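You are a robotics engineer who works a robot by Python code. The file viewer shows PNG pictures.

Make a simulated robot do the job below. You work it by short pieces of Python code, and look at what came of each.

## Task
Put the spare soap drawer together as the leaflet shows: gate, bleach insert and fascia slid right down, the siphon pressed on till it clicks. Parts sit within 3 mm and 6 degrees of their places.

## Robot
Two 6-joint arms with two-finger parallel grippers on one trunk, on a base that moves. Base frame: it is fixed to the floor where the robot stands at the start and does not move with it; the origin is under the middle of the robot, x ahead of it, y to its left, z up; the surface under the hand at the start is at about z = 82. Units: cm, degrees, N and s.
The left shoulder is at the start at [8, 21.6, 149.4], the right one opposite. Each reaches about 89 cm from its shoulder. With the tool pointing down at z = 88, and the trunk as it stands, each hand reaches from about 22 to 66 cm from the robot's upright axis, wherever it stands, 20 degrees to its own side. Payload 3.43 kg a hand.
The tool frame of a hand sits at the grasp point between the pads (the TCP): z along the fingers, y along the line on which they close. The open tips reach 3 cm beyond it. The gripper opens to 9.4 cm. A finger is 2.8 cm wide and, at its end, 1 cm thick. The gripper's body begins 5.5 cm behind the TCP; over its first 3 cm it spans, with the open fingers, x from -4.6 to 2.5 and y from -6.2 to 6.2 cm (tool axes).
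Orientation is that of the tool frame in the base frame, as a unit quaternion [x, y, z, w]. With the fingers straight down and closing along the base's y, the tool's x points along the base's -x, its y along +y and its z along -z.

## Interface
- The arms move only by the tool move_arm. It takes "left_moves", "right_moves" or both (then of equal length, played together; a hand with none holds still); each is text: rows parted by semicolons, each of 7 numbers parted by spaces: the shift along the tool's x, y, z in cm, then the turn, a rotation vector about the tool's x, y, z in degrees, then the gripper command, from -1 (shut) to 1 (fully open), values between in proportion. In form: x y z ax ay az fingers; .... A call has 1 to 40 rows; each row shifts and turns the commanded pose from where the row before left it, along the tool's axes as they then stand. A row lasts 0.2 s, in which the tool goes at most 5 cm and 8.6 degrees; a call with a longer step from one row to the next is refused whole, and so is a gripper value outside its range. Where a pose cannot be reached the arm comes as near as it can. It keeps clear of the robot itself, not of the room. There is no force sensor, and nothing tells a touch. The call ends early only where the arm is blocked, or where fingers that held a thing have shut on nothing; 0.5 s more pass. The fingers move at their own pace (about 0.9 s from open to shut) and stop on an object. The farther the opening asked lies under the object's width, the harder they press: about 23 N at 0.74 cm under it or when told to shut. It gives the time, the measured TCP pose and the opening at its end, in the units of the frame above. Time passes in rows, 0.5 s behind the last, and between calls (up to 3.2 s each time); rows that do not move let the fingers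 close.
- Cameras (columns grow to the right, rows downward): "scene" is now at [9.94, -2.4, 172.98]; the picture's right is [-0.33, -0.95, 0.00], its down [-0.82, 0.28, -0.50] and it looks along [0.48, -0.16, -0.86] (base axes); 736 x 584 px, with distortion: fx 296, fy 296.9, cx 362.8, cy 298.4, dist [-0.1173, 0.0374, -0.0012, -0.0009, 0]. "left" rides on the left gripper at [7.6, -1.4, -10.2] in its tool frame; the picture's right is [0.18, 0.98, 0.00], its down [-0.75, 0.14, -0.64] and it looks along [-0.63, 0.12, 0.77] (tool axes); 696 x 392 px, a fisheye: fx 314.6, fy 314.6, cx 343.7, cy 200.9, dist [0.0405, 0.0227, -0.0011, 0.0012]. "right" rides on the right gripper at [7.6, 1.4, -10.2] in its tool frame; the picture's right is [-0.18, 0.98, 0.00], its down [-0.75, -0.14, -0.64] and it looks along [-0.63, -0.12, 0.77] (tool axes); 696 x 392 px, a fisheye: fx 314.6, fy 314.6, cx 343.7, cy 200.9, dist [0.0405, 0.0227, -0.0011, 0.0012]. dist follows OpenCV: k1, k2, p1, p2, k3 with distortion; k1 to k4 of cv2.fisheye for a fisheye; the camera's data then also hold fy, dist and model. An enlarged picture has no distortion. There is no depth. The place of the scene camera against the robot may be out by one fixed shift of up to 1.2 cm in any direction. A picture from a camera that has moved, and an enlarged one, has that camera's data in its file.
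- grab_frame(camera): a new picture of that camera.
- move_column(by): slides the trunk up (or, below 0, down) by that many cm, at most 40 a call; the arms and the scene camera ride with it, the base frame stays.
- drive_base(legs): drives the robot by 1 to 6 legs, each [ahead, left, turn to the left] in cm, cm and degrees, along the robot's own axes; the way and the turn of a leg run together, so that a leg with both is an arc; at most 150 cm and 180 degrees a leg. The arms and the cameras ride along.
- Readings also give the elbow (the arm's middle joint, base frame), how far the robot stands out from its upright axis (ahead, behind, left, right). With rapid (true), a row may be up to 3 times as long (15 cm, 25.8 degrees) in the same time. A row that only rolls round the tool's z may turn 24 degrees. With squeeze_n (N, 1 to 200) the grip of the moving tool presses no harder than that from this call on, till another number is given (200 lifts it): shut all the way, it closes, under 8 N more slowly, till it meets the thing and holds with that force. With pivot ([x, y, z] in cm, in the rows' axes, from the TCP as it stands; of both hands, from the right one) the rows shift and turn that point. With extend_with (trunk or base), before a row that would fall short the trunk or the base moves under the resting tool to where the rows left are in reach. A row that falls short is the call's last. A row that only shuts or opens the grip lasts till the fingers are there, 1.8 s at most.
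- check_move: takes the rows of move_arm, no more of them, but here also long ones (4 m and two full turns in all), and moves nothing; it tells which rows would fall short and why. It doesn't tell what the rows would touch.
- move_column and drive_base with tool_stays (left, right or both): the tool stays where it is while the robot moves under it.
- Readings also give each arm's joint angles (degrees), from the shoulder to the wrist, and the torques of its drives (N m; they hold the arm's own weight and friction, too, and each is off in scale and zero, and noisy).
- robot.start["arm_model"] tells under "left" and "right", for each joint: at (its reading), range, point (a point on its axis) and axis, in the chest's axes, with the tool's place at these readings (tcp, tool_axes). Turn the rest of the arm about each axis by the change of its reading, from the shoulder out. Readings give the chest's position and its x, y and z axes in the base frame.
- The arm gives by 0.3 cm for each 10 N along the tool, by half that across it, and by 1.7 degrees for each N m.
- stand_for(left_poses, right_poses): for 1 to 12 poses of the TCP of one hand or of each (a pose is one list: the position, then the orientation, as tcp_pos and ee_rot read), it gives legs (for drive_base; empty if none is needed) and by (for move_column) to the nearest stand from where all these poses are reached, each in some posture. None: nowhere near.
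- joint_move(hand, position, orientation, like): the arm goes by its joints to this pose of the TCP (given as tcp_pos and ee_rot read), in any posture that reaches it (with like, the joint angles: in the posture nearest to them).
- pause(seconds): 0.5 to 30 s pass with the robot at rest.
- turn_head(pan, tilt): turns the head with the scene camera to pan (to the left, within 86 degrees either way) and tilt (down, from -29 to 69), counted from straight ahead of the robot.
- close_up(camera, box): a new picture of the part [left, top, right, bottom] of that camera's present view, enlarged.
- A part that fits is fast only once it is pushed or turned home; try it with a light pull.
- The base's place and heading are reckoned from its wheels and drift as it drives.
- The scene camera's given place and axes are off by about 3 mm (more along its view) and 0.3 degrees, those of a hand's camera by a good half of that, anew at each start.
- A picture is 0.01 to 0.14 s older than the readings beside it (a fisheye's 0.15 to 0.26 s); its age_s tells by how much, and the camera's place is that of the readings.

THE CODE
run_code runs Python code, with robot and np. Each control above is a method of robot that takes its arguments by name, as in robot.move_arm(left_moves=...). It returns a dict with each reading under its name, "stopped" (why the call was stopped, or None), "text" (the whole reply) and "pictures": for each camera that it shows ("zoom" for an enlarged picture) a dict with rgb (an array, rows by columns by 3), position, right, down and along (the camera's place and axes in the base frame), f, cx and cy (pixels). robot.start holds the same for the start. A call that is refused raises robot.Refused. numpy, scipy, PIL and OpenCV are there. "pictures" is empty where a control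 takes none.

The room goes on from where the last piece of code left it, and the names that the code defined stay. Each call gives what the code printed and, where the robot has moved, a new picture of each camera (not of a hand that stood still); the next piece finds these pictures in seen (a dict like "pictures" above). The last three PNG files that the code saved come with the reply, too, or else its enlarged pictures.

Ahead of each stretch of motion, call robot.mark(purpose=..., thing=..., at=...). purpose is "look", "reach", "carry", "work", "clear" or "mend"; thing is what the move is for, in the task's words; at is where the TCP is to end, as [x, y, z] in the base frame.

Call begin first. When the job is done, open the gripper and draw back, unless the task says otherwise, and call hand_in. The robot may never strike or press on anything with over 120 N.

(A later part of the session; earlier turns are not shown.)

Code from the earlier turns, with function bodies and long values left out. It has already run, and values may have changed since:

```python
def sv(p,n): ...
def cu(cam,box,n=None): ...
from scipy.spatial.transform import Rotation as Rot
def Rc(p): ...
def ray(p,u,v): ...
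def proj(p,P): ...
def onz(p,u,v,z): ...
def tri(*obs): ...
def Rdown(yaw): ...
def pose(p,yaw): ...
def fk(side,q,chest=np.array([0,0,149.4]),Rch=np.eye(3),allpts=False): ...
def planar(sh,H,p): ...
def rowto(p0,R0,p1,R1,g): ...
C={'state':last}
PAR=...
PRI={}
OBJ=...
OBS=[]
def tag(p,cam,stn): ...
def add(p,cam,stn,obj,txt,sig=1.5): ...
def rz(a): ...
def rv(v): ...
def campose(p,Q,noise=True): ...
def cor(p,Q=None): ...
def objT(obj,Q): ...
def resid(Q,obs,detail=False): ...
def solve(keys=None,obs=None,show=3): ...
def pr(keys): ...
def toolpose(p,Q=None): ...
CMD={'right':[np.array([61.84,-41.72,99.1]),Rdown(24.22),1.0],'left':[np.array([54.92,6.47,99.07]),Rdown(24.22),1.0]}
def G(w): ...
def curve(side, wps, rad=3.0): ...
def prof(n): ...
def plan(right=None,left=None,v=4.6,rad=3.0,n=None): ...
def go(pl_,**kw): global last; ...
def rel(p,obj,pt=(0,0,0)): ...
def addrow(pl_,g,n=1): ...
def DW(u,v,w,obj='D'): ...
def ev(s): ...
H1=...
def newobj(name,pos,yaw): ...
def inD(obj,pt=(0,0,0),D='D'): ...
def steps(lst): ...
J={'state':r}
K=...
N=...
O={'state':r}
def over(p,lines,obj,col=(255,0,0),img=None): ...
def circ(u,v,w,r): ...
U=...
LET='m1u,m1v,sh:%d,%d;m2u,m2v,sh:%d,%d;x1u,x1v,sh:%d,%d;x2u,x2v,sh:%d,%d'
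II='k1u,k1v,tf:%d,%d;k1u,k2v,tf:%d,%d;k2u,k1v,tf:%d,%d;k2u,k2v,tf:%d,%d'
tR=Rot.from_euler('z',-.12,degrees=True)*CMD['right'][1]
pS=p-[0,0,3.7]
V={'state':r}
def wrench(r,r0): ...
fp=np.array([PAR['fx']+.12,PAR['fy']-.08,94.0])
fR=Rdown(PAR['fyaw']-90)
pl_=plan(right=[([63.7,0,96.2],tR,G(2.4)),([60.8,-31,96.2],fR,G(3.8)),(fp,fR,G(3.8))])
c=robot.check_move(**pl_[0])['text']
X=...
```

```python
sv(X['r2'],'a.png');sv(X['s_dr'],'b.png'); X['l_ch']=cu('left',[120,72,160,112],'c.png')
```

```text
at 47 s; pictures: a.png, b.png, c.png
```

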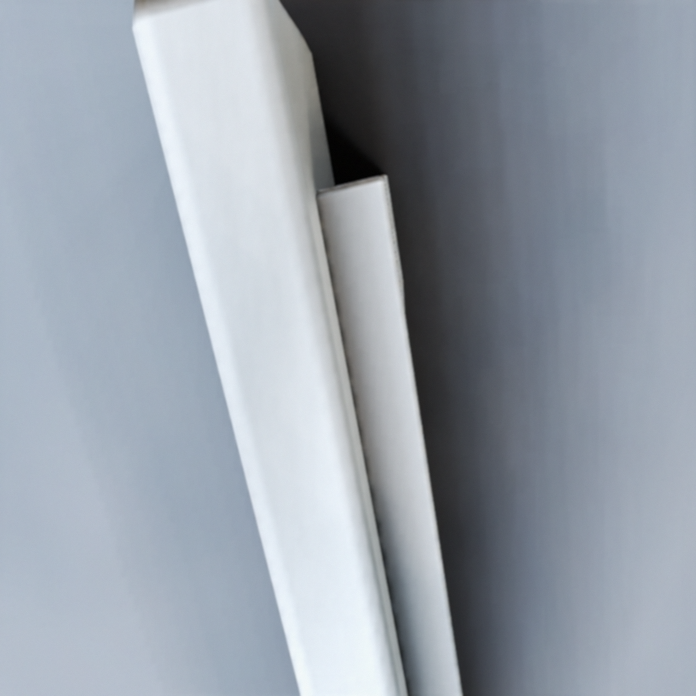

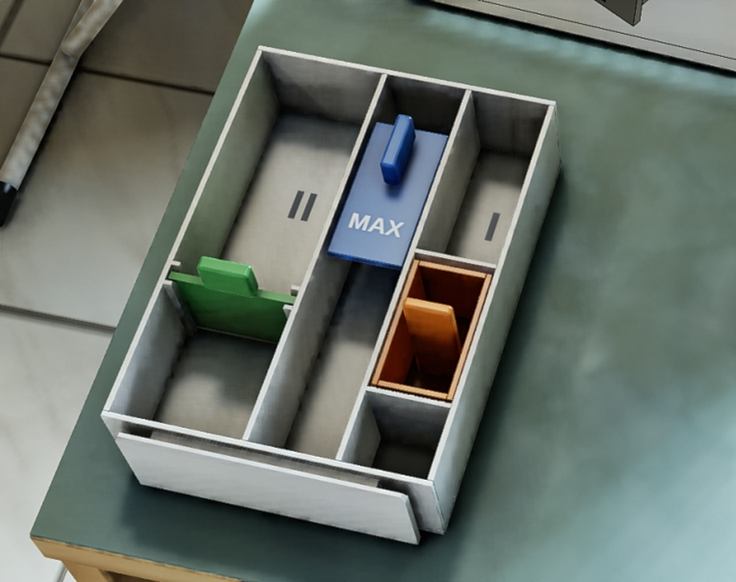

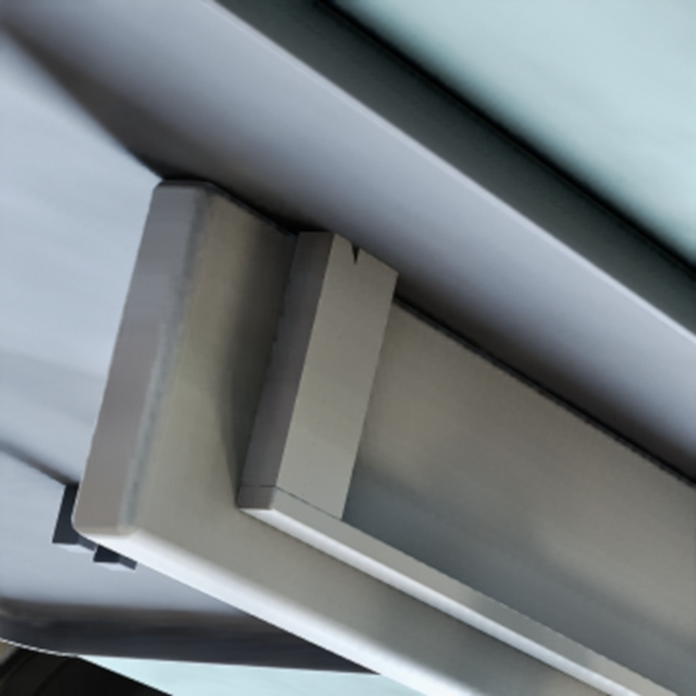

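```python
OBS[:]=[o for o in OBS if not(o[0] is C['l_fr'] and o[5]=='-ru,-rw,rh')]
PAR.update(d2x=PAR['dx'],d2y=PAR['dy'],d2yaw=PAR['dyaw'],ru2=.6,ru3=.45,rc=.4); OBJ['D2']=('d2x','d2y','zt','d2yaw')
add(X['l'],'left','X','D2','0,-W/2,H:53,314;0,W/2,H:618,321;L,W/2,H:608,626;L,-W/2,H:264,606;0,W/2,0:640,127;0,-W/2,0:82,136;t,va,H:208,321;t,vb,H:362,324;L-t,va,H:357,607;L-t,vb,H:452,613')
add(X['s_dr'],'scene','X','D2','0,-W/2,H:433,485;0,W/2,H:102,416;L,W/2,H:259,45;L,-W/2,H:555,101;0,-W/2,0:443,535;t,va,H:338,460;t,vb,H:246,439;L-t,va,H:468,90;L-t,vb,H:384,74')
add(X['r'],'right','X','F','cu,-cw,ch:445,609')
add(X['r2'],'right','X','F','cu,cw,ch:386,178;ft,cw,ch:317,194')
add(X['l_tray'],'left','X','F','cu,cw,ch:251,338;cu,-cw,ch:579,505;cu,cw,0:289,178;cu,-cw,0:606,378;cu,cl,0:327,201;cu,-cl,0:582,363;cu,cl,ch2:293,344;cu,-cl,ch2:558,480;ft,cw,ch:233,336;ft,cw,0:269,177',2)
add(X['l_ch'],'left','X','F','cu,cw,ch:271,508;ft,cw,ch:237,506;cu,cw,0:334,233;ft,cw,0:299,232;cu,cl,0:398,272;cu,cl,ch2:341,520;cu,cw,ch2:276,486',2)
add(O['r_rail'],'right','O','D','0,-W/2,H:369,213;t,-W/2+t,H:338,242;t,va-t/2,H:289,542;t,va+t/2,H:286,561;t,va-t/2,tf:173,387;0,-W/2,0:207,99;-ru,-rw,rh:424,304;-ru2,-rw,rh:406,307;-ru,-rwb,rh-rc:420,271;-ru3,-rwb,rh-rc:390,281')
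add(N['r_rail'],'right','N','D','-ru,-rw,rh:391,288;-ru2,-rw,rh:373,291;-ru,-rwb,rh-rc:388,260;-ru3,-rwb,rh-rc:360,269')
add(J['r_rail'],'right','J','D','0,W/2,H:299,664;t,vb-t/2,H:363,143;t,vb+t/2,H:359,169;-ru,rw,rh:375,589;-ru2,rw,rh:358,590;-ru3,rwb,rh-rc:341,588')
add(H1['r_rail'],'right','H','D','0,W/2,H:304,657;t,vb-t/2,H:315,125;t,vb+t/2,H:314,154;-ru,rw,rh:368,574;-ru2,rw,rh:354,575;-ru3,rwb,rh-rc:338,577')
sd=solve(show=3.5); pr('fx fy fyaw fh ch ch2 ft cu cw cl fw gz ru ru2 ru3 rw rwb rh rc dx dy dyaw d2x d2y d2yaw'.split())
rel(X['r'],'F',(0,0,PAR['ch']))
def box(u0,u1,v0,v1,w0,w1):
    L_=[]
    for w in (w0,w1): L_.append([(u0,v0,w),(u1,v0,w),(u1,v1,w),(u0,v1,w),(u0,v0,w)])
    for u in (u0,u1):
        for v in (v0,v1): L_.append([(u,v,w0),(u,v,w1)])
    return L_
def fasl(): return box(*ev('-ft,ft,-fw,fw,0,fh'))+box(*ev('ft,cu,-cw,cw,0,ch'))
sv(over(X['r'],fasl(),'F'),'a.png');sv(over(X['r2'],fasl(),'F'),'b.png')
```

```text
rms 0.7099472808732246
  out scene B D -ru,-rw,rh [-6.21  1.07]
  out left E D -ru,rwb,0 [ 2.09 -7.67]
  out left E D -ru,-rwb,0 [ 3.28 -6.79]
fx=60.40(0.04), fy=-35.77(0.04), fyaw=81.57(0.11), fh=7.34(0.04), ch=5.85(0.03), ch2=5.40(0.03), ft=0.68(0.02), cu=1.52(0.02), cw=7.61(0.02), cl=6.20(0.02), fw=9.40(0.03), gz=82.30(0.06), ru=0.85(0.01), ru2=0.62(0.01), ru3=0.55(0.01), rw=6.81(0.01), rwb=7.02(0.01), rh=5.53(0.03), rc=0.34(0.03), dx=47.56(0.03), dy=10.58(0.03), dyaw=-8.08(0.04), d2x=47.48(0.06), d2y=10.63(0.06), d2yaw=-8.03(0.10)
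tool [ 60.48 -35.53  94.08] tilt/yaw [ 0.06 -0.05 -8.17] obj [ 60.4  -35.77  88.15] in tool [ 0.05 -0.25  5.93]
at 47 s; pictures: a.png, b.png
```

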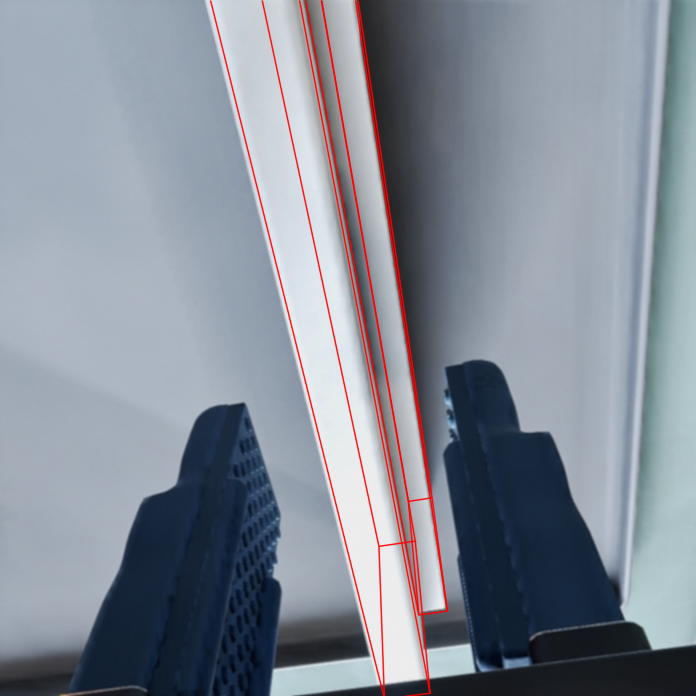

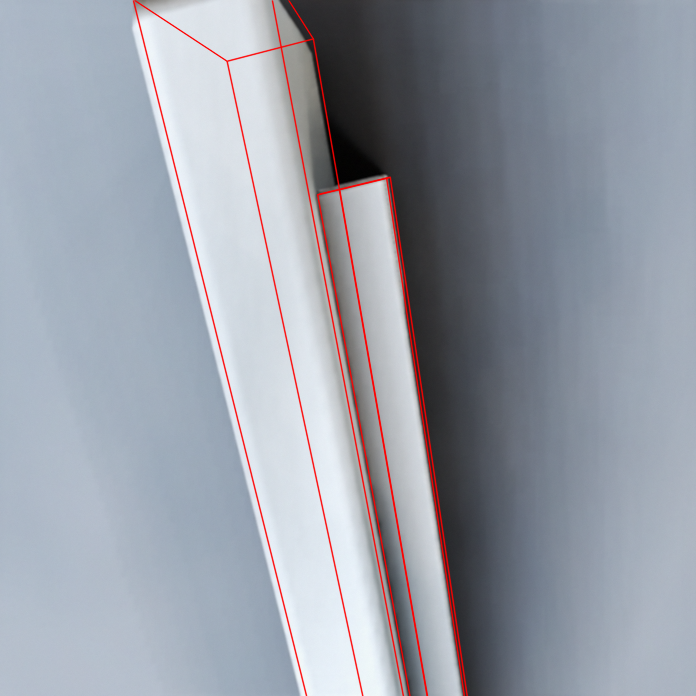

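```python
fp2=CMD['right'][0]+[-.09,-.28,-2.75]; fR=Rdown(-8.55)
robot.mark(purpose='reach',thing='fascia',at=list(fp2))
r=go(addrow(plan(right=[(fp2,fR,G(3.0))],n=3),-1))
Y={'state':r}; Y['r']=cu('right',[220,0,460,250],'c.png'); Y['r2']=cu('right',[240,0,420,30]); Y['l_tray']=cu('left',[105,65,195,160])
tp=DW(-1.64,0,PAR['rh']+0.55+9.03,'D2')+[.15,-.05,0]; tR=Rdown(PAR['d2yaw']-90.1); print(tp)
pl_=plan(right=[(fp2+[0,0,5],fR,-1),([57.5,-13,97.8],Rdown(-57),-1),([47.5,1,98.6],tR,-1),(tp+[0,0,1.5],tR,-1),(tp,tR,-1)],rad=2.0,v=4.0)
c=robot.check_move(**pl_[0])['text'];print(c)
if c.startswith('every') and 1.1<r['right_grip_width']<1.7:
    robot.mark(purpose='carry',thing='fascia',at=list(DW(-1.64,0,9.1,'D2')))
    r=go(pl_)
    Z={'state':r}
    Z['r']=cu('right',[220,0,460,250],'a.png')
    Z['l']=cu('left',[235,0,435,170],'b.png')
    Z['r2']=cu('right',[240,0,420,30],'c.png')
    Z['s']=cu('scene',[262,285,352,357])
```

```text
stopped None t 48.3
right cmd [ 60.44 -36.11  91.25] meas [ 60.19 -36.11  91.27] rot err [ 0.    0.   -0.28] w 1.43 q [32.4, 10.1, 0.0, 92.8, 0.0, -102.9, 0.6] tq [-0.74, 8.03, 0.16, 5.62, -0.01, 0.05, 0.05]
[46.   10.81 97.09]
every row is in reach
stopped None t 52.8
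right cmd [46.   10.81 97.09] meas [45.73 10.79 97.06] rot err [-0.17 -0.15 -0.15] w 1.42 q [-32.7, 23.1, 0.0, 84.7, -0.1, -107.8, 155.1] tq [-0.49, 12.66, 0.11, 6.39, -0.06, -0.08, 0.05]
at 53 s; pictures: scene, right, a.png, b.png, c.png
```

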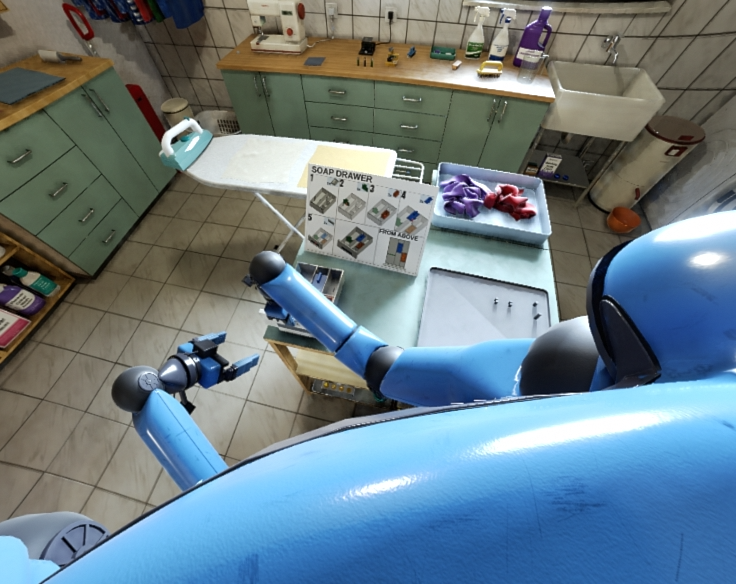

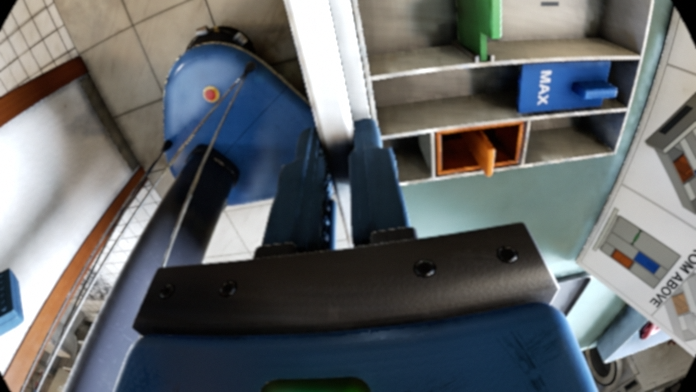

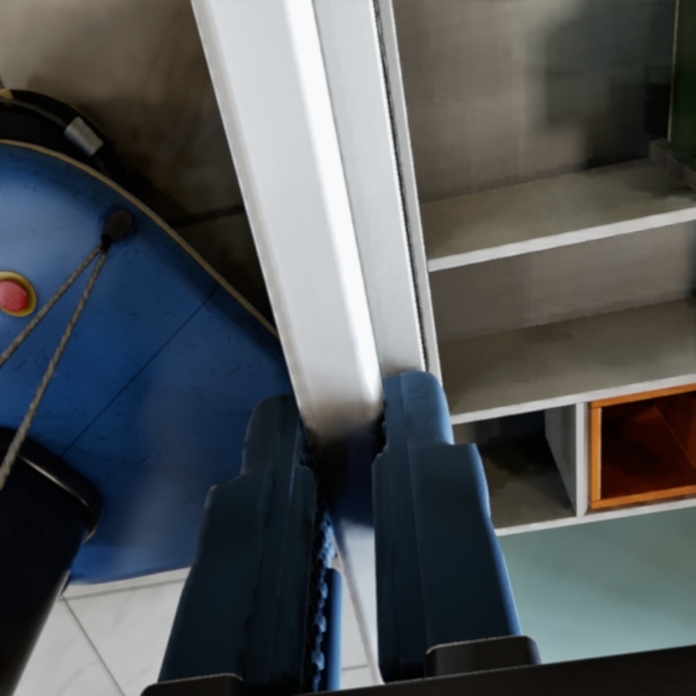

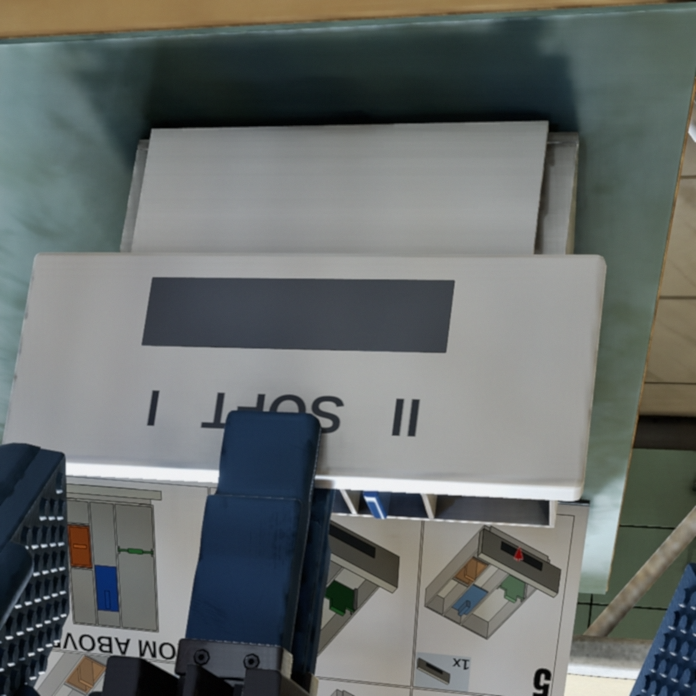

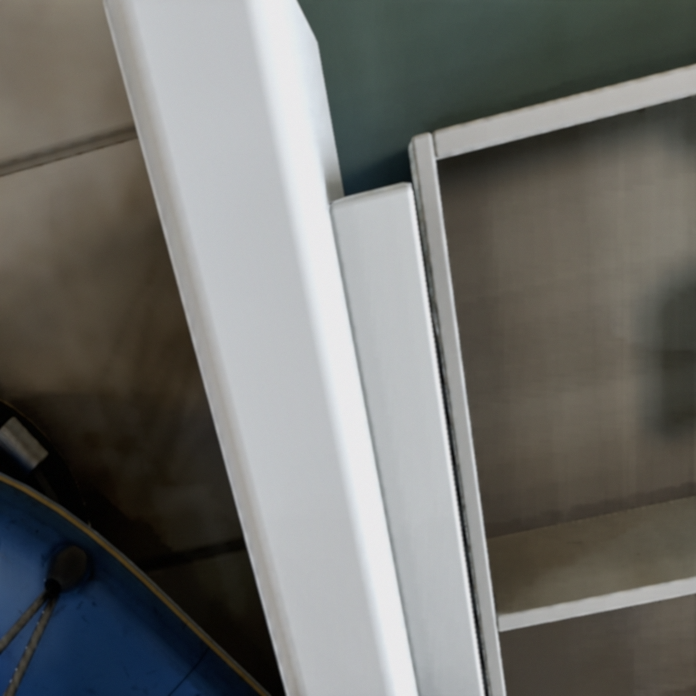

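```python
Z['r3']=cu('right',[320,0,410,125],'a.png')
Z['r_dr']=cu('right',[350,0,660,200],'b.png')
sv(Z['s'],'c.png')
```

```text
at 53 s; pictures: a.png, b.png, c.png
```

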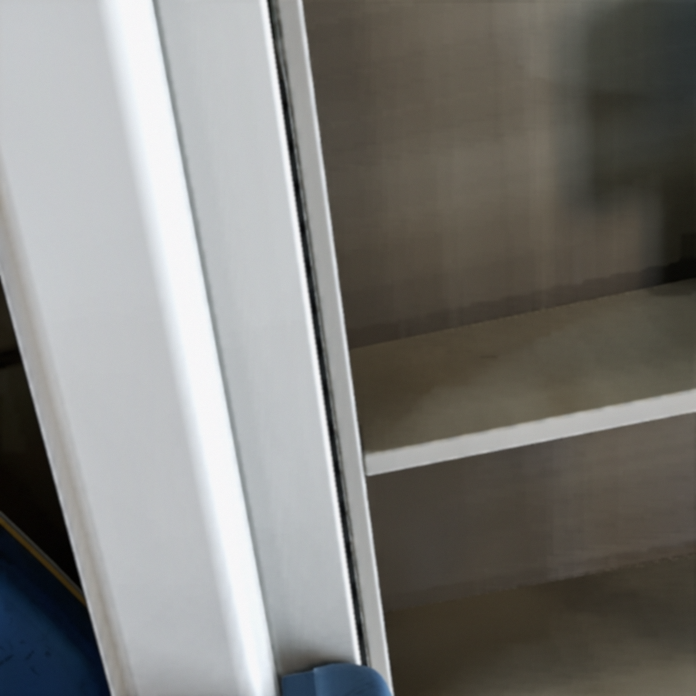

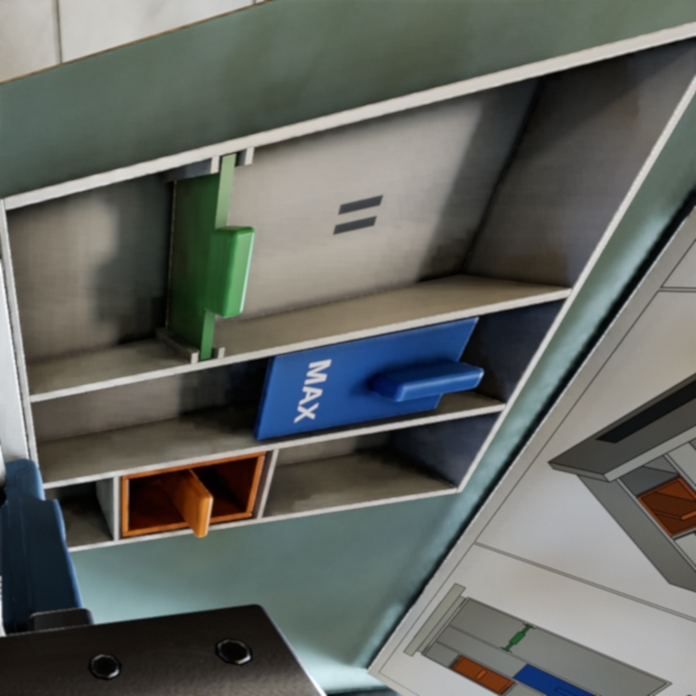

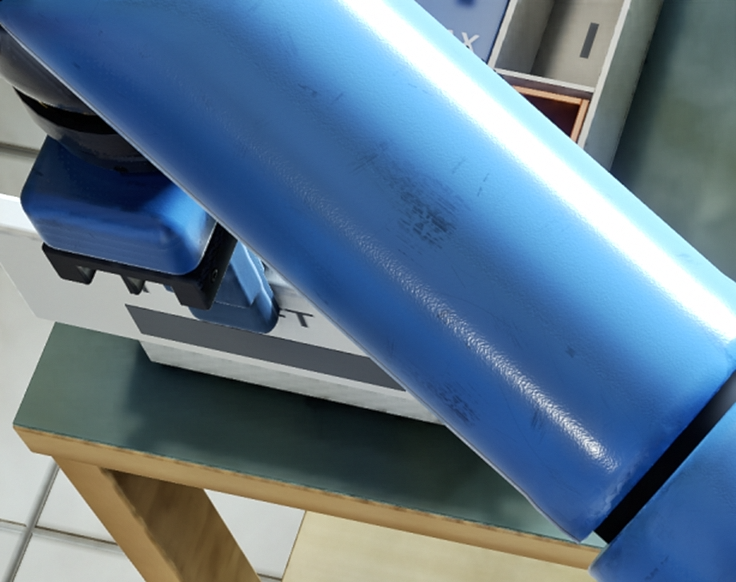

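```python
g=Z['r3']['rgb'].astype(float).mean(2)
for y,x0 in ((5,258),(330,302),(650,346)): print(y,x0,g[y,x0:x0+52].astype(int).tolist())
g=Z['r2']['rgb'].astype(float).mean(2)
for y,x0 in ((200,404),(680,472)): print(y,x0,g[y,x0:x0+44].astype(int).tolist())
PAR.update(fq=.8,qw=5,q1=1,q2=3,e1=3,e2=3,e3=5,e4=1.5,e5=5,e6=1.5,e7=5,e8=-1)
newobj('F1',tp-[0,0,9.03],PAR['d2yaw'])
RECT='-fq,qw,q1:%d,%d;-fq,qw,q2:%d,%d;-fq,-qw,q1:%d,%d;-fq,-qw,q2:%d,%d'
add(C['r_fas'],'right','C','F',RECT%(336,147,370,163,114,579,123,623))
add(K['r_fas'],'right','K','F','-fq,qw,q1:205,310;-fq,qw,q2:243,371')
add(Z['l'],'left','Z','F1',RECT%(454,280,447,353,151,277,141,345),1)
add(Z['s'],'scene','Z','F1','-fq,qw,q1:141,333;-fq,qw,q2:124,305')
add(Z['s'],'scene','Z','D2','ua2,va-t/2,H:495,67;ua2,-W/2+t,H:594,88')
add(Z['r2'],'right','Z','F1','cu,cw,ch:413,183;ft,cw,ch:330,203;cu,e1,ch:484,690;ft,e2,ch:417,690')
add(Z['r3'],'right','Z','F1','cu,e3,ch:268,2;cu,e4,ch:360,660;ft,e5,ch:152,2;ft,e6,ch:276,665')
add(Z['r2'],'right','Z','D2','0,W/2,H:413,136;t,W/2-t,H:436,160;t,vb+t/2,H:497,614;t,vb-t/2,H:499,631')
add(Z['r3'],'right','Z','D2','t,vb+t/2,H:364,454;t,vb-t/2,H:367,475;t,e7,H:302,2;t,e8,H:394,690')
add(Z['r_dr'],'right','Z','D2','L,-W/2,H:460,492;L-t,va,H:502,408;L-t,vb,H:567,293;t,W/2-t,H:7,211;ua2,va-t/2,H:279,449;ua1,-W/2+t,H:113,541')
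add(Z['l'],'left','Z','D2','0,W/2,0:579,132;0,-W/2,0:138,140;L,W/2,H:555,527;L-t,vb,H:431,519',1)
sd=solve(show=3); pr('fq qw q1 q2 ch ft cu cw ru rh d2x d2y d2yaw'.split()+list(OBJ['F1']))
print(inD('F1',D='D2'))
for e in ('ft,cw,0','ft,-cw,0','cu,cw,0','cu,-cw,0','cu,cw,ch','cu,-cw,ch'): print(e,inD('F1',ev(e),'D2')[0])
rel(Z['r2'],'F1')
o,R=objT('D2',PAR); print('cam in D',R.T@(cor(Z['r2'])['position']-o))
sv(np.hstack([Y['r2']['rgb'],Z['r2']['rgb']]),'a.png'); sv(over(Z['l'],fasl(),'F1',img=over(Z['l'],box(*ev('-ru,-.45,-rwb,rwb,0,rh')),'D2',(0,255,0))),'b.png')
```

```text
5 258 [203, 210, 221, 232, 240, 244, 245, 243, 219, 156, 81, 31, 35, 52, 67, 82, 90, 92, 96, 105, 117, 135, 148, 153, 154, 153, 152, 154, 155, 154, 153, 154, 154, 155, 154, 155, 155, 157, 162, 176, 195, 211, 218, 205, 164, 111, 77, 69, 70, 71, 71, 71]
330 302 [195, 196, 195, 196, 205, 216, 228, 239, 246, 243, 225, 177, 109, 50, 31, 31, 37, 60, 88, 99, 96, 106, 129, 150, 161, 164, 163, 161, 163, 161, 163, 163, 163, 161, 162, 162, 164, 166, 177, 193, 213, 218, 191, 137, 80, 49, 45, 47, 47, 46, 47, 48]
650 346 [155, 157, 156, 158, 160, 164, 174, 190, 214, 233, 241, 235, 200, 139, 76, 41, 38, 38, 49, 82, 109, 109, 108, 131, 155, 166, 170, 170, 169, 170, 169, 169, 168, 168, 168, 168, 172, 183, 204, 221, 207, 157, 92, 51, 41, 42, 42, 44, 43, 43, 43, 43]
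200 404 [194, 193, 196, 199, 207, 219, 228, 232, 226, 201, 143, 88, 89, 112, 121, 119, 114, 115, 130, 148, 159, 158, 157, 156, 157, 157, 157, 156, 157, 157, 157, 160, 168, 186, 203, 203, 166, 109, 67, 58, 58, 58, 58, 59]
680 472 [180, 180, 179, 177, 180, 190, 205, 222, 229, 212, 163, 98, 51, 45, 64, 87, 102, 114, 135, 153, 157, 158, 159, 160, 160, 161, 161, 160, 167, 188, 203, 187, 133, 80, 57, 56, 58, 56, 56, 58, 58, 58, 58, 58]
rms 0.7015691266295279
  out scene B D -ru,-rw,rh [-6.23  1.04]
  out right A I -il,-iw,ih [-4.55 -2.37]
  out left E D -ru,rwb,0 [ 2.1  -7.69]
  out left E D -ru,-rwb,0 [ 3.25 -6.79]
fq=0.78(0.04), qw=4.99(0.02), q1=0.98(0.07), q2=3.33(0.07), ch=5.85(0.03), ft=0.68(0.02), cu=1.53(0.02), cw=7.62(0.02), ru=0.85(0.01), rh=5.53(0.02), d2x=47.47(0.04), d2y=10.65(0.04), d2yaw=-8.02(0.07), F1_x=45.62(0.08), F1_y=10.81(0.05), F1_z=88.16(0.09), F1_yaw=-8.25(0.13), F1_rx=-0.25(0.19), F1_ry=1.33(0.72)
(array([-1.85, -0.1 ,  6.18]), array([-0.25,  1.33, -0.23]))
ft,cw,0 [-1.14  7.52  6.13]
ft,-cw,0 [-1.2  -7.71  6.2 ]
cu,cw,0 [-0.3   7.51  6.11]
cu,-cw,0 [-0.36 -7.72  6.18]
cu,cw,ch [-0.16  7.54 11.97]
cu,-cw,ch [-0.22 -7.69 12.03]
tool [45.72 10.88 97.15] tilt/yaw [  0.06   0.07 -98.17] obj [45.62 10.81 88.16] in tool [-0.09 -0.1   8.99]
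cam in D [-0.28  7.6  25.39]
at 53 s; pictures: a.png, b.png
```

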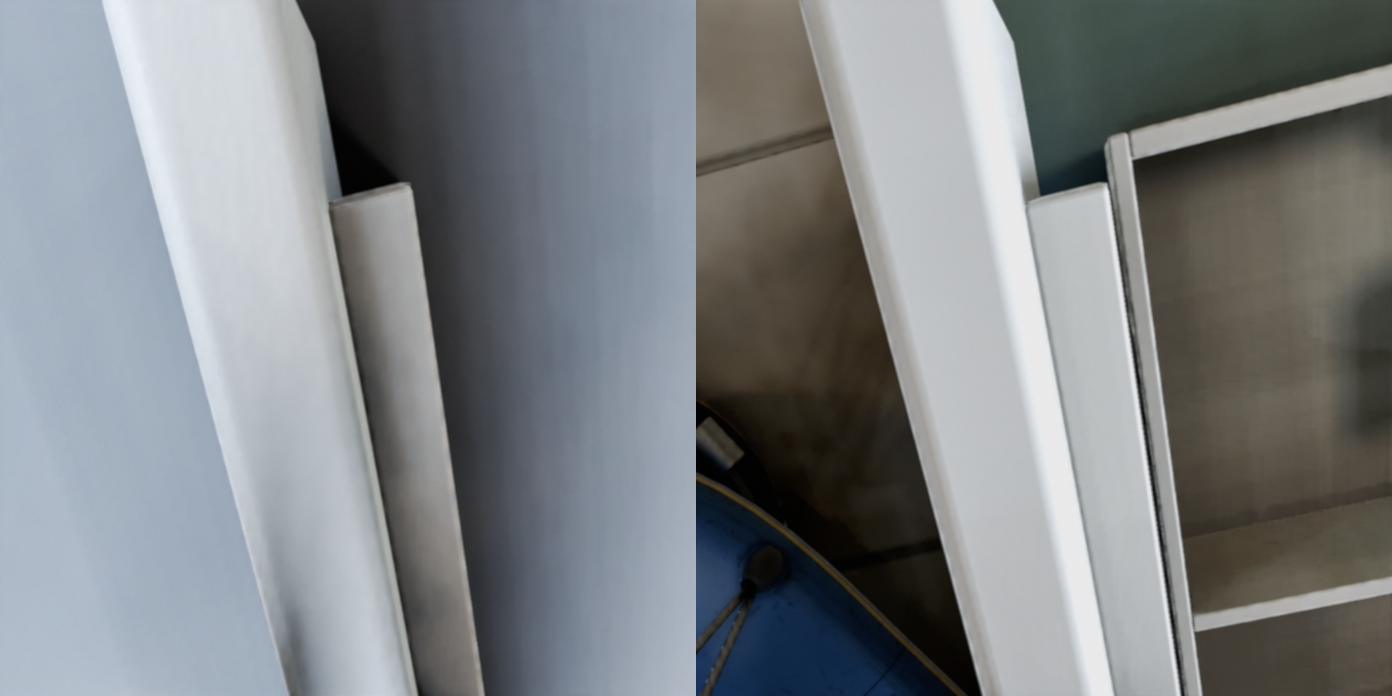

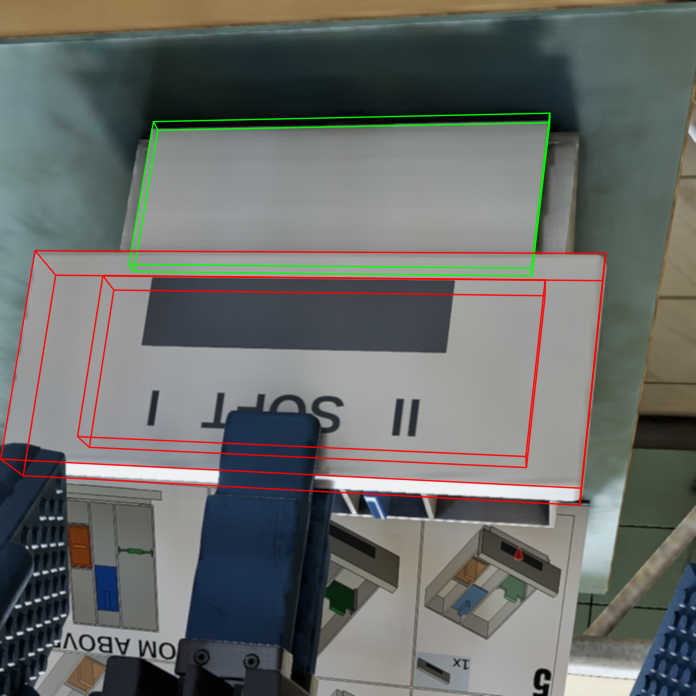

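```python
def edge(p,y,x0,x1):
    g=p['rgb'].astype(float).mean(2)[y-1:y+2].mean(0); d=np.abs(np.gradient(g))[x0:x1]; i=d.argmax(); sl_=slice(max(i-2,0),i+3); return x0+(np.arange(len(d))[sl_]*d[sl_]).sum()/d[sl_].sum()
PAR.update(fb=.68,fq2=.78); k=10
for p_,stn,ob in ((X['r2'],'X','F'),(Z['r2'],'Z','F1')):
    for y in (80,165):
        x=edge(p_,y,308,350); PAR[f'e{k}']=8.; add(p_,'right',stn,ob,f'fb,e{k},.25:{x},{y}',.7); k+=1; print(stn,y,x)
for p_,stn,ob,lst in ((X['r2'],'X','F',((80,135,160),(660,280,305))),(Z['r2'],'Z','F1',((80,112,135),(660,265,288)))):
    for y,a,b in lst:
        x=edge(p_,y,a,b); PAR[f'e{k}']=6.; add(p_,'right',stn,ob,f'-fq2,e{k},fh-.25:{x},{y}',1); k+=1; print(stn,y,x)
PRI['F1_ry']=(0,.5)
sd=solve(show=3); pr('fb fq2 fq ch ft cu cw ru rh'.split()+list(OBJ['F1']))
print(inD('F1',D='D2'))
for e in ('fb,cw,0','fb,-cw,0','cu,cw,0','cu,-cw,0','cu,cw,ch','cu,-cw,ch'): print(e,inD('F1',ev(e),'D2')[0])
rel(Z['r2'],'F1')
```

```text
X 80 315.96644295302013
X 165 330.86328125
Z 80 323.8236705317873
Z 165 338.65978260869565
X 80 144.95110258868647
X 660 291.15616045845275
Z 80 122.74001774622893
Z 660 276.24083393242273
rms 0.6987678596686338
  out scene B D -ru,-rw,rh [-6.22  1.05]
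  out right A I -il,-iw,ih [-4.56 -2.36]
  out left E D -ru,rwb,0 [ 2.09 -7.65]
  out left E D -ru,-rwb,0 [ 3.23 -6.76]
fb=0.64(0.02), fq2=0.80(0.02), fq=0.80(0.04), ch=5.85(0.03), ft=0.68(0.02), cu=1.53(0.02), cw=7.62(0.02), ru=0.85(0.01), rh=5.53(0.02), F1_x=45.71(0.05), F1_y=10.80(0.04), F1_z=88.14(0.08), F1_yaw=-8.23(0.11), F1_rx=-0.26(0.18), F1_ry=0.32(0.15)
(array([-1.76, -0.1 ,  6.16]), array([-0.26,  0.33, -0.22]))
fb,cw,0 [-1.09  7.51  6.12]
fb,-cw,0 [-1.15 -7.72  6.19]
cu,cw,0 [-0.2   7.51  6.12]
cu,-cw,0 [-0.25 -7.72  6.19]
cu,cw,ch [-0.16  7.54 11.97]
cu,-cw,ch [-0.22 -7.7  12.04]
tool [45.72 10.88 97.15] tilt/yaw [  0.07   0.07 -98.17] obj [45.71 10.8  88.14] in tool [-0.1  -0.    9.01]
at 53 s; pictures: none, as the robot has not moved
```

```python
pF=CMD['right'][0]+rz(PAR['d2yaw'])@[.12,.08,0]
tR=Rot.from_rotvec(rz(PAR['d2yaw'])@[.12,-.15,.22],degrees=True)*CMD['right'][1]
robot.mark(purpose='carry',thing='fascia',at=list(pF-[0,0,6.1]))
r=go(steps([(pF-[0,0,k],tR,-1) for k in (.3,.65,1.15)])); print(wrench(r,Z['state']))
Z2={'state':r}
Z2['r2']=cu('right',[240,0,420,30],'a.png'); Z2['l']=cu('left',[235,0,435,170],'b.png'); Z2['r3']=cu('right',[320,0,410,125],'c.png')
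```

```text
stopped None t 53.8
right cmd [46.13 10.87 95.94] meas [45.98 10.83 95.98] rot err [-0.18  0.09  0.21] w 1.42 q [-32.5, 23.0, 0.0, 82.7, -0.1, -105.7, 154.5] tq [-0.18, 13.11, -0.11, 6.25, -0.21, 0.2, 0.02]
[ 1.58  0.13 -0.77]
at 54 s; pictures: scene, right, a.png, b.png, c.png
```

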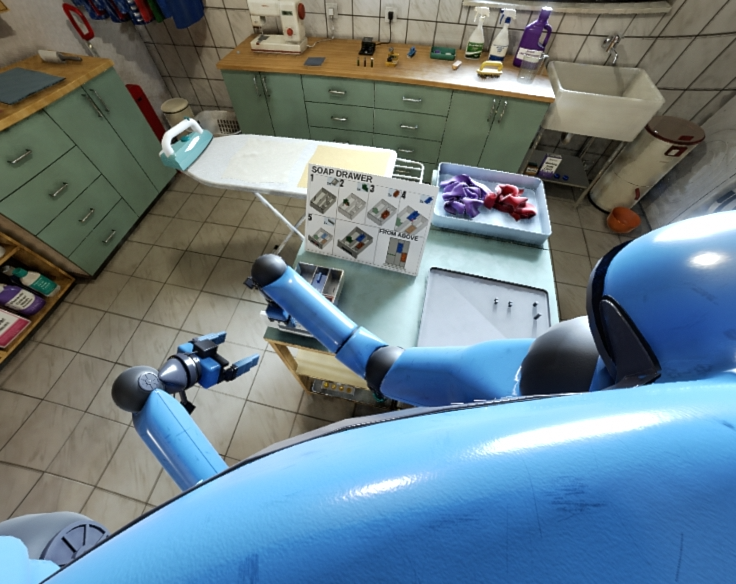

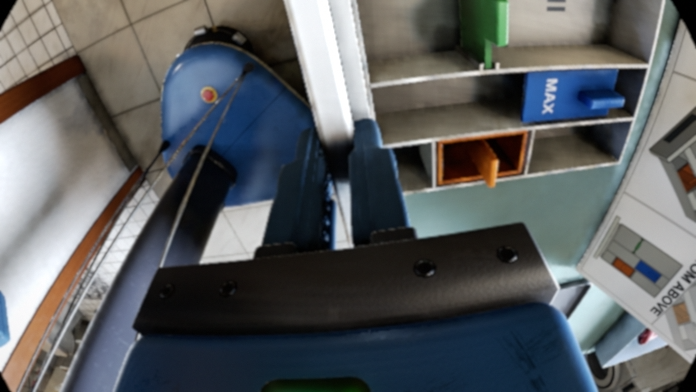

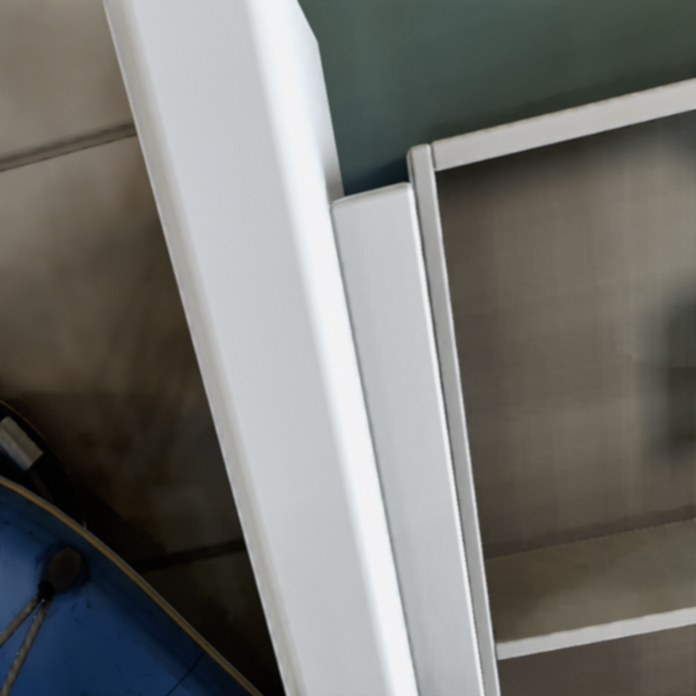

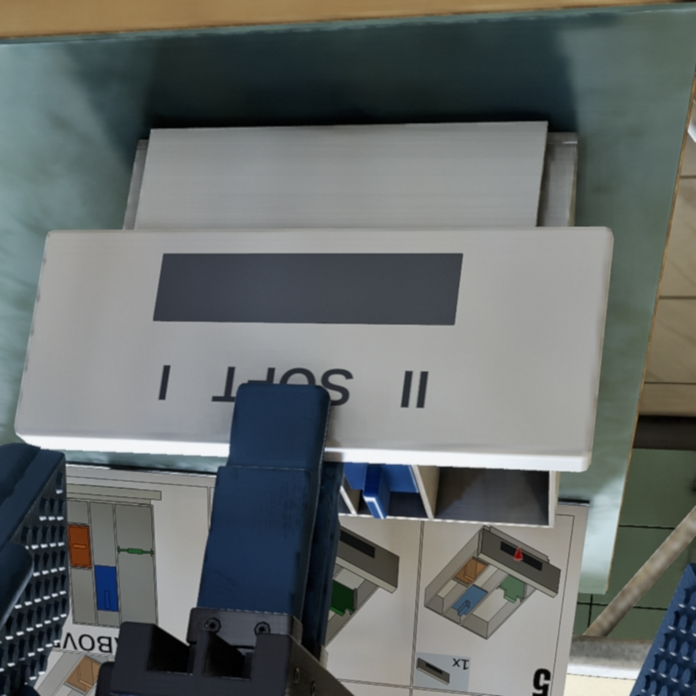

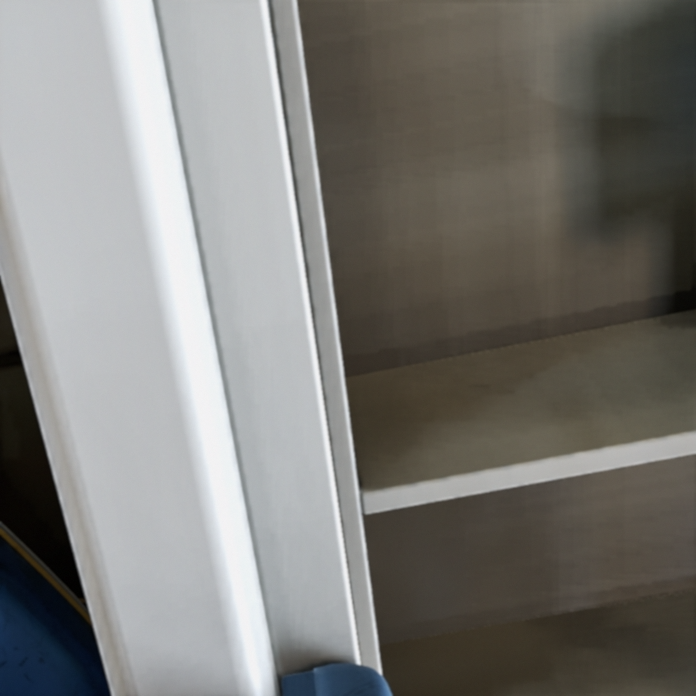

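```python
robot.mark(purpose='carry',thing='fascia',at=list(pF-[0,0,6.15]))
r=go(steps([(pF-[0,0,k],tR,-1) for k in (2.0,3.3,4.6,5.5,6.0,6.2)])); print(wrench(r,Z['state']))
Z3={'state':r}
Z3['r2']=cu('right',[240,0,420,30],'a.png'); Z3['l']=cu('left',[235,0,435,170],'b.png'); Z3['r3']=cu('right',[320,0,660,260],'c.png')
```

```text
stopped None t 55.3
right cmd [46.13 10.87 90.89] meas [45.85 10.87 91.17] rot err [-0.12 -0.16  0.21] w 1.42 q [-32.6, 22.2, 0.0, 75.0, -0.2, -97.1, 154.6] tq [-1.02, 11.41, 0.07, 5.3, -0.04, 0.47, 0.13]
[ 2.11  1.67 -5.25]
at 55 s; pictures: scene, right, a.png, b.png, c.png
```

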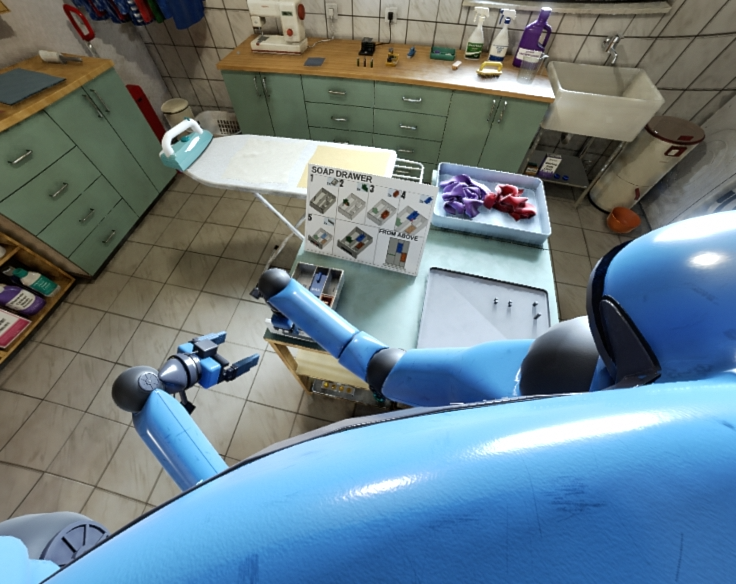

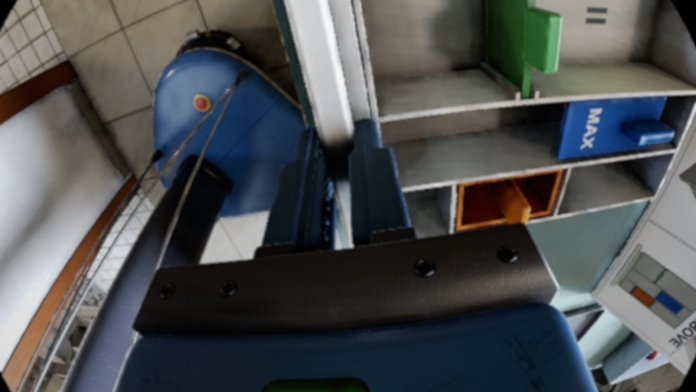

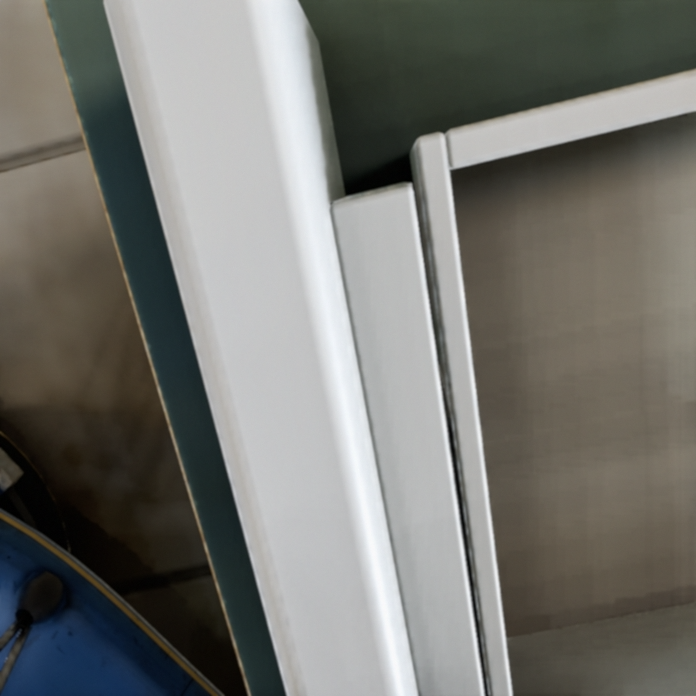

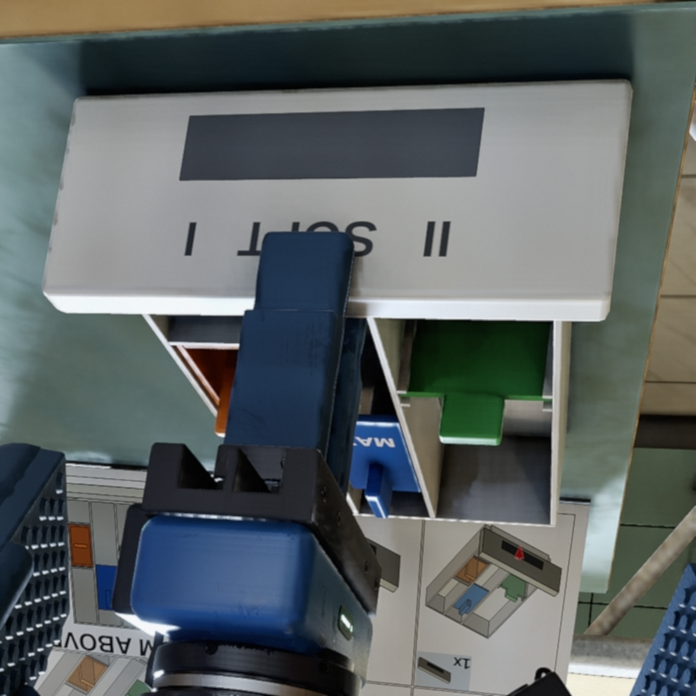

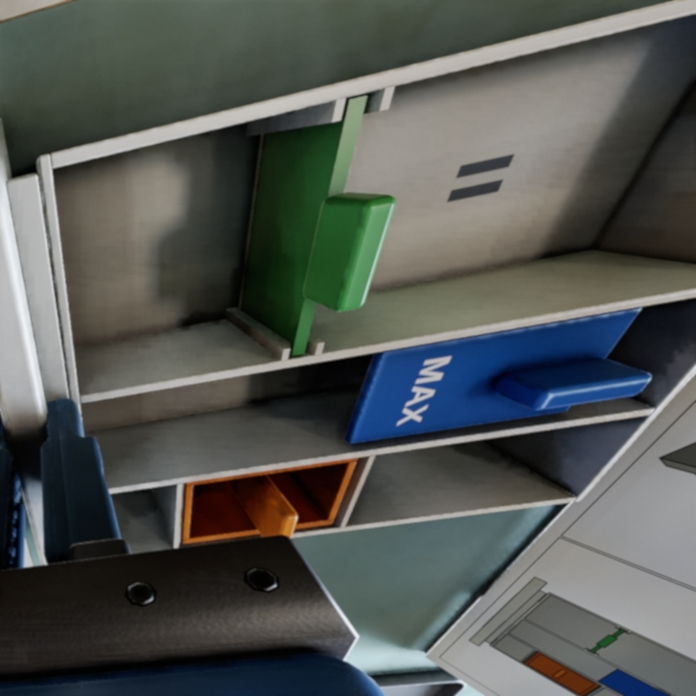

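```python
newobj('F2',DW(-1.62,0,.1,'D2'),PAR['d2yaw']); PRI['F2_ry']=(0,.4)
add(Z3['l'],'left','Z3','F2',RECT%(485,107,477,176,189,116,179,181),1)
add(Z3['l'],'left','Z3','D2','L,W/2,H:555,526;L-t,vb,H:432,518;ua1,-W/2+t,H:167,341;ur+rg,W/2-t-rd,hr:543,410',1)
PAR['e30']=3
add(Z3['r2'],'right','Z3','F2','cu,cw,ch:413,183;ft,cw,ch:330,203;cu,e30,ch:484,690')
add(Z3['r2'],'right','Z3','D2','0,W/2,H:417,136;t,W/2-t,H:449,170')
add(Z3['r3'],'right','Z3','D2','L,-W/2,H:576,502;L-t,va,H:652,411;t,vb,H:80,398;t,W/2-t,H:52,169;ua2,va-t/2,H:376,456;ua1,va-t/2,H:177,486;ur-rg,vb+t/2+rd,hr:284,349;ur+rg,vb+t/2+rd,hr:324,342')
sd=solve(show=3.5); print(inD('F2',D='D2')); pr('ch2 rh zt'.split()); rel(Z3['r2'],'F2')
for e in ('fb,cw,0','fb,-cw,0','cu,cw,ch2','cu,-cw,ch2'): print(e,inD('F2',ev(e),'D2')[0])
sv(over(X['l'],box(*ev('-ru,-.45,-rwb,rwb,0,rh'))+box(*ev('0,L,-W/2,W/2,0,H')),'D2',(0,255,0)),'a.png')
```

```text
rms 0.6977324060121189
  out scene B D -ru,-rw,rh [-6.2   1.07]
  out left E D -ru,rwb,0 [ 2.1  -7.65]
  out left E D -ru,-rwb,0 [ 3.23 -6.75]
(array([-1.6 ,  0.03,  0.16]), array([-0.25,  0.01,  0.18]))
ch2=5.40(0.03), rh=5.53(0.02), zt=81.97(0.06)
tool [45.85 10.95 91.08] tilt/yaw [  0.26   0.01 -97.8 ] obj [45.9  10.87 82.14] in tool [-0.07  0.02  8.94]
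fb,cw,0 [-0.99  7.64  0.13]
fb,-cw,0 [-0.94 -7.58  0.2 ]
cu,cw,ch2 [-0.09  7.67  5.53]
cu,-cw,ch2 [-0.05 -7.55  5.6 ]
at 55 s; pictures: a.png
```

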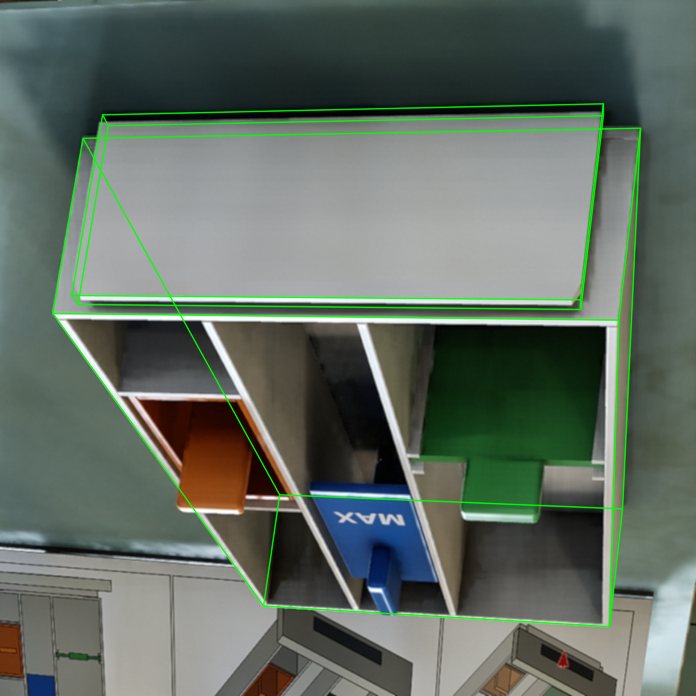

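```python
p=CMD['right'][0].copy()+[0,0,.1]
end=np.array([53.,-12,97.3])
robot.mark(purpose='clear',thing='fascia',at=list(end))
a=steps([(p,tR,G(3.2)),(p,tR,G(4.0))])
keep=CMD['right']; CMD['right']=a[1]['right']
b=plan(right=[(p+[0,0,6.8],tR,G(7)),(end,Rdown(-75),1)],rad=2.0); CMD['right']=keep
pl_=({'right_moves':a[0]['right_moves']+'; '+b[0]['right_moves']},b[1],None)
c=robot.check_move(**pl_[0])['text'];print(c)
if c.startswith('every'):
    r=go(pl_)
    FIN={'s':cu('scene',[265,257,365,348],'a.png'),'l':cu('left',[235,0,435,170],'b.png')}
```

```text
every row is in reach
stopped None t 58.6
right cmd [ 53.  -12.   97.3] meas [ 52.91 -12.    97.04] rot err [0.05 0.25 0.11] w 9.39 q [-4.0, 7.0, 0.0, 107.5, 0.1, -114.6, 103.1] tq [-0.59, 8.51, -0.15, 5.96, -0.17, 0.04, 0.07]
at 59 s; pictures: scene, right, a.png, b.png
```

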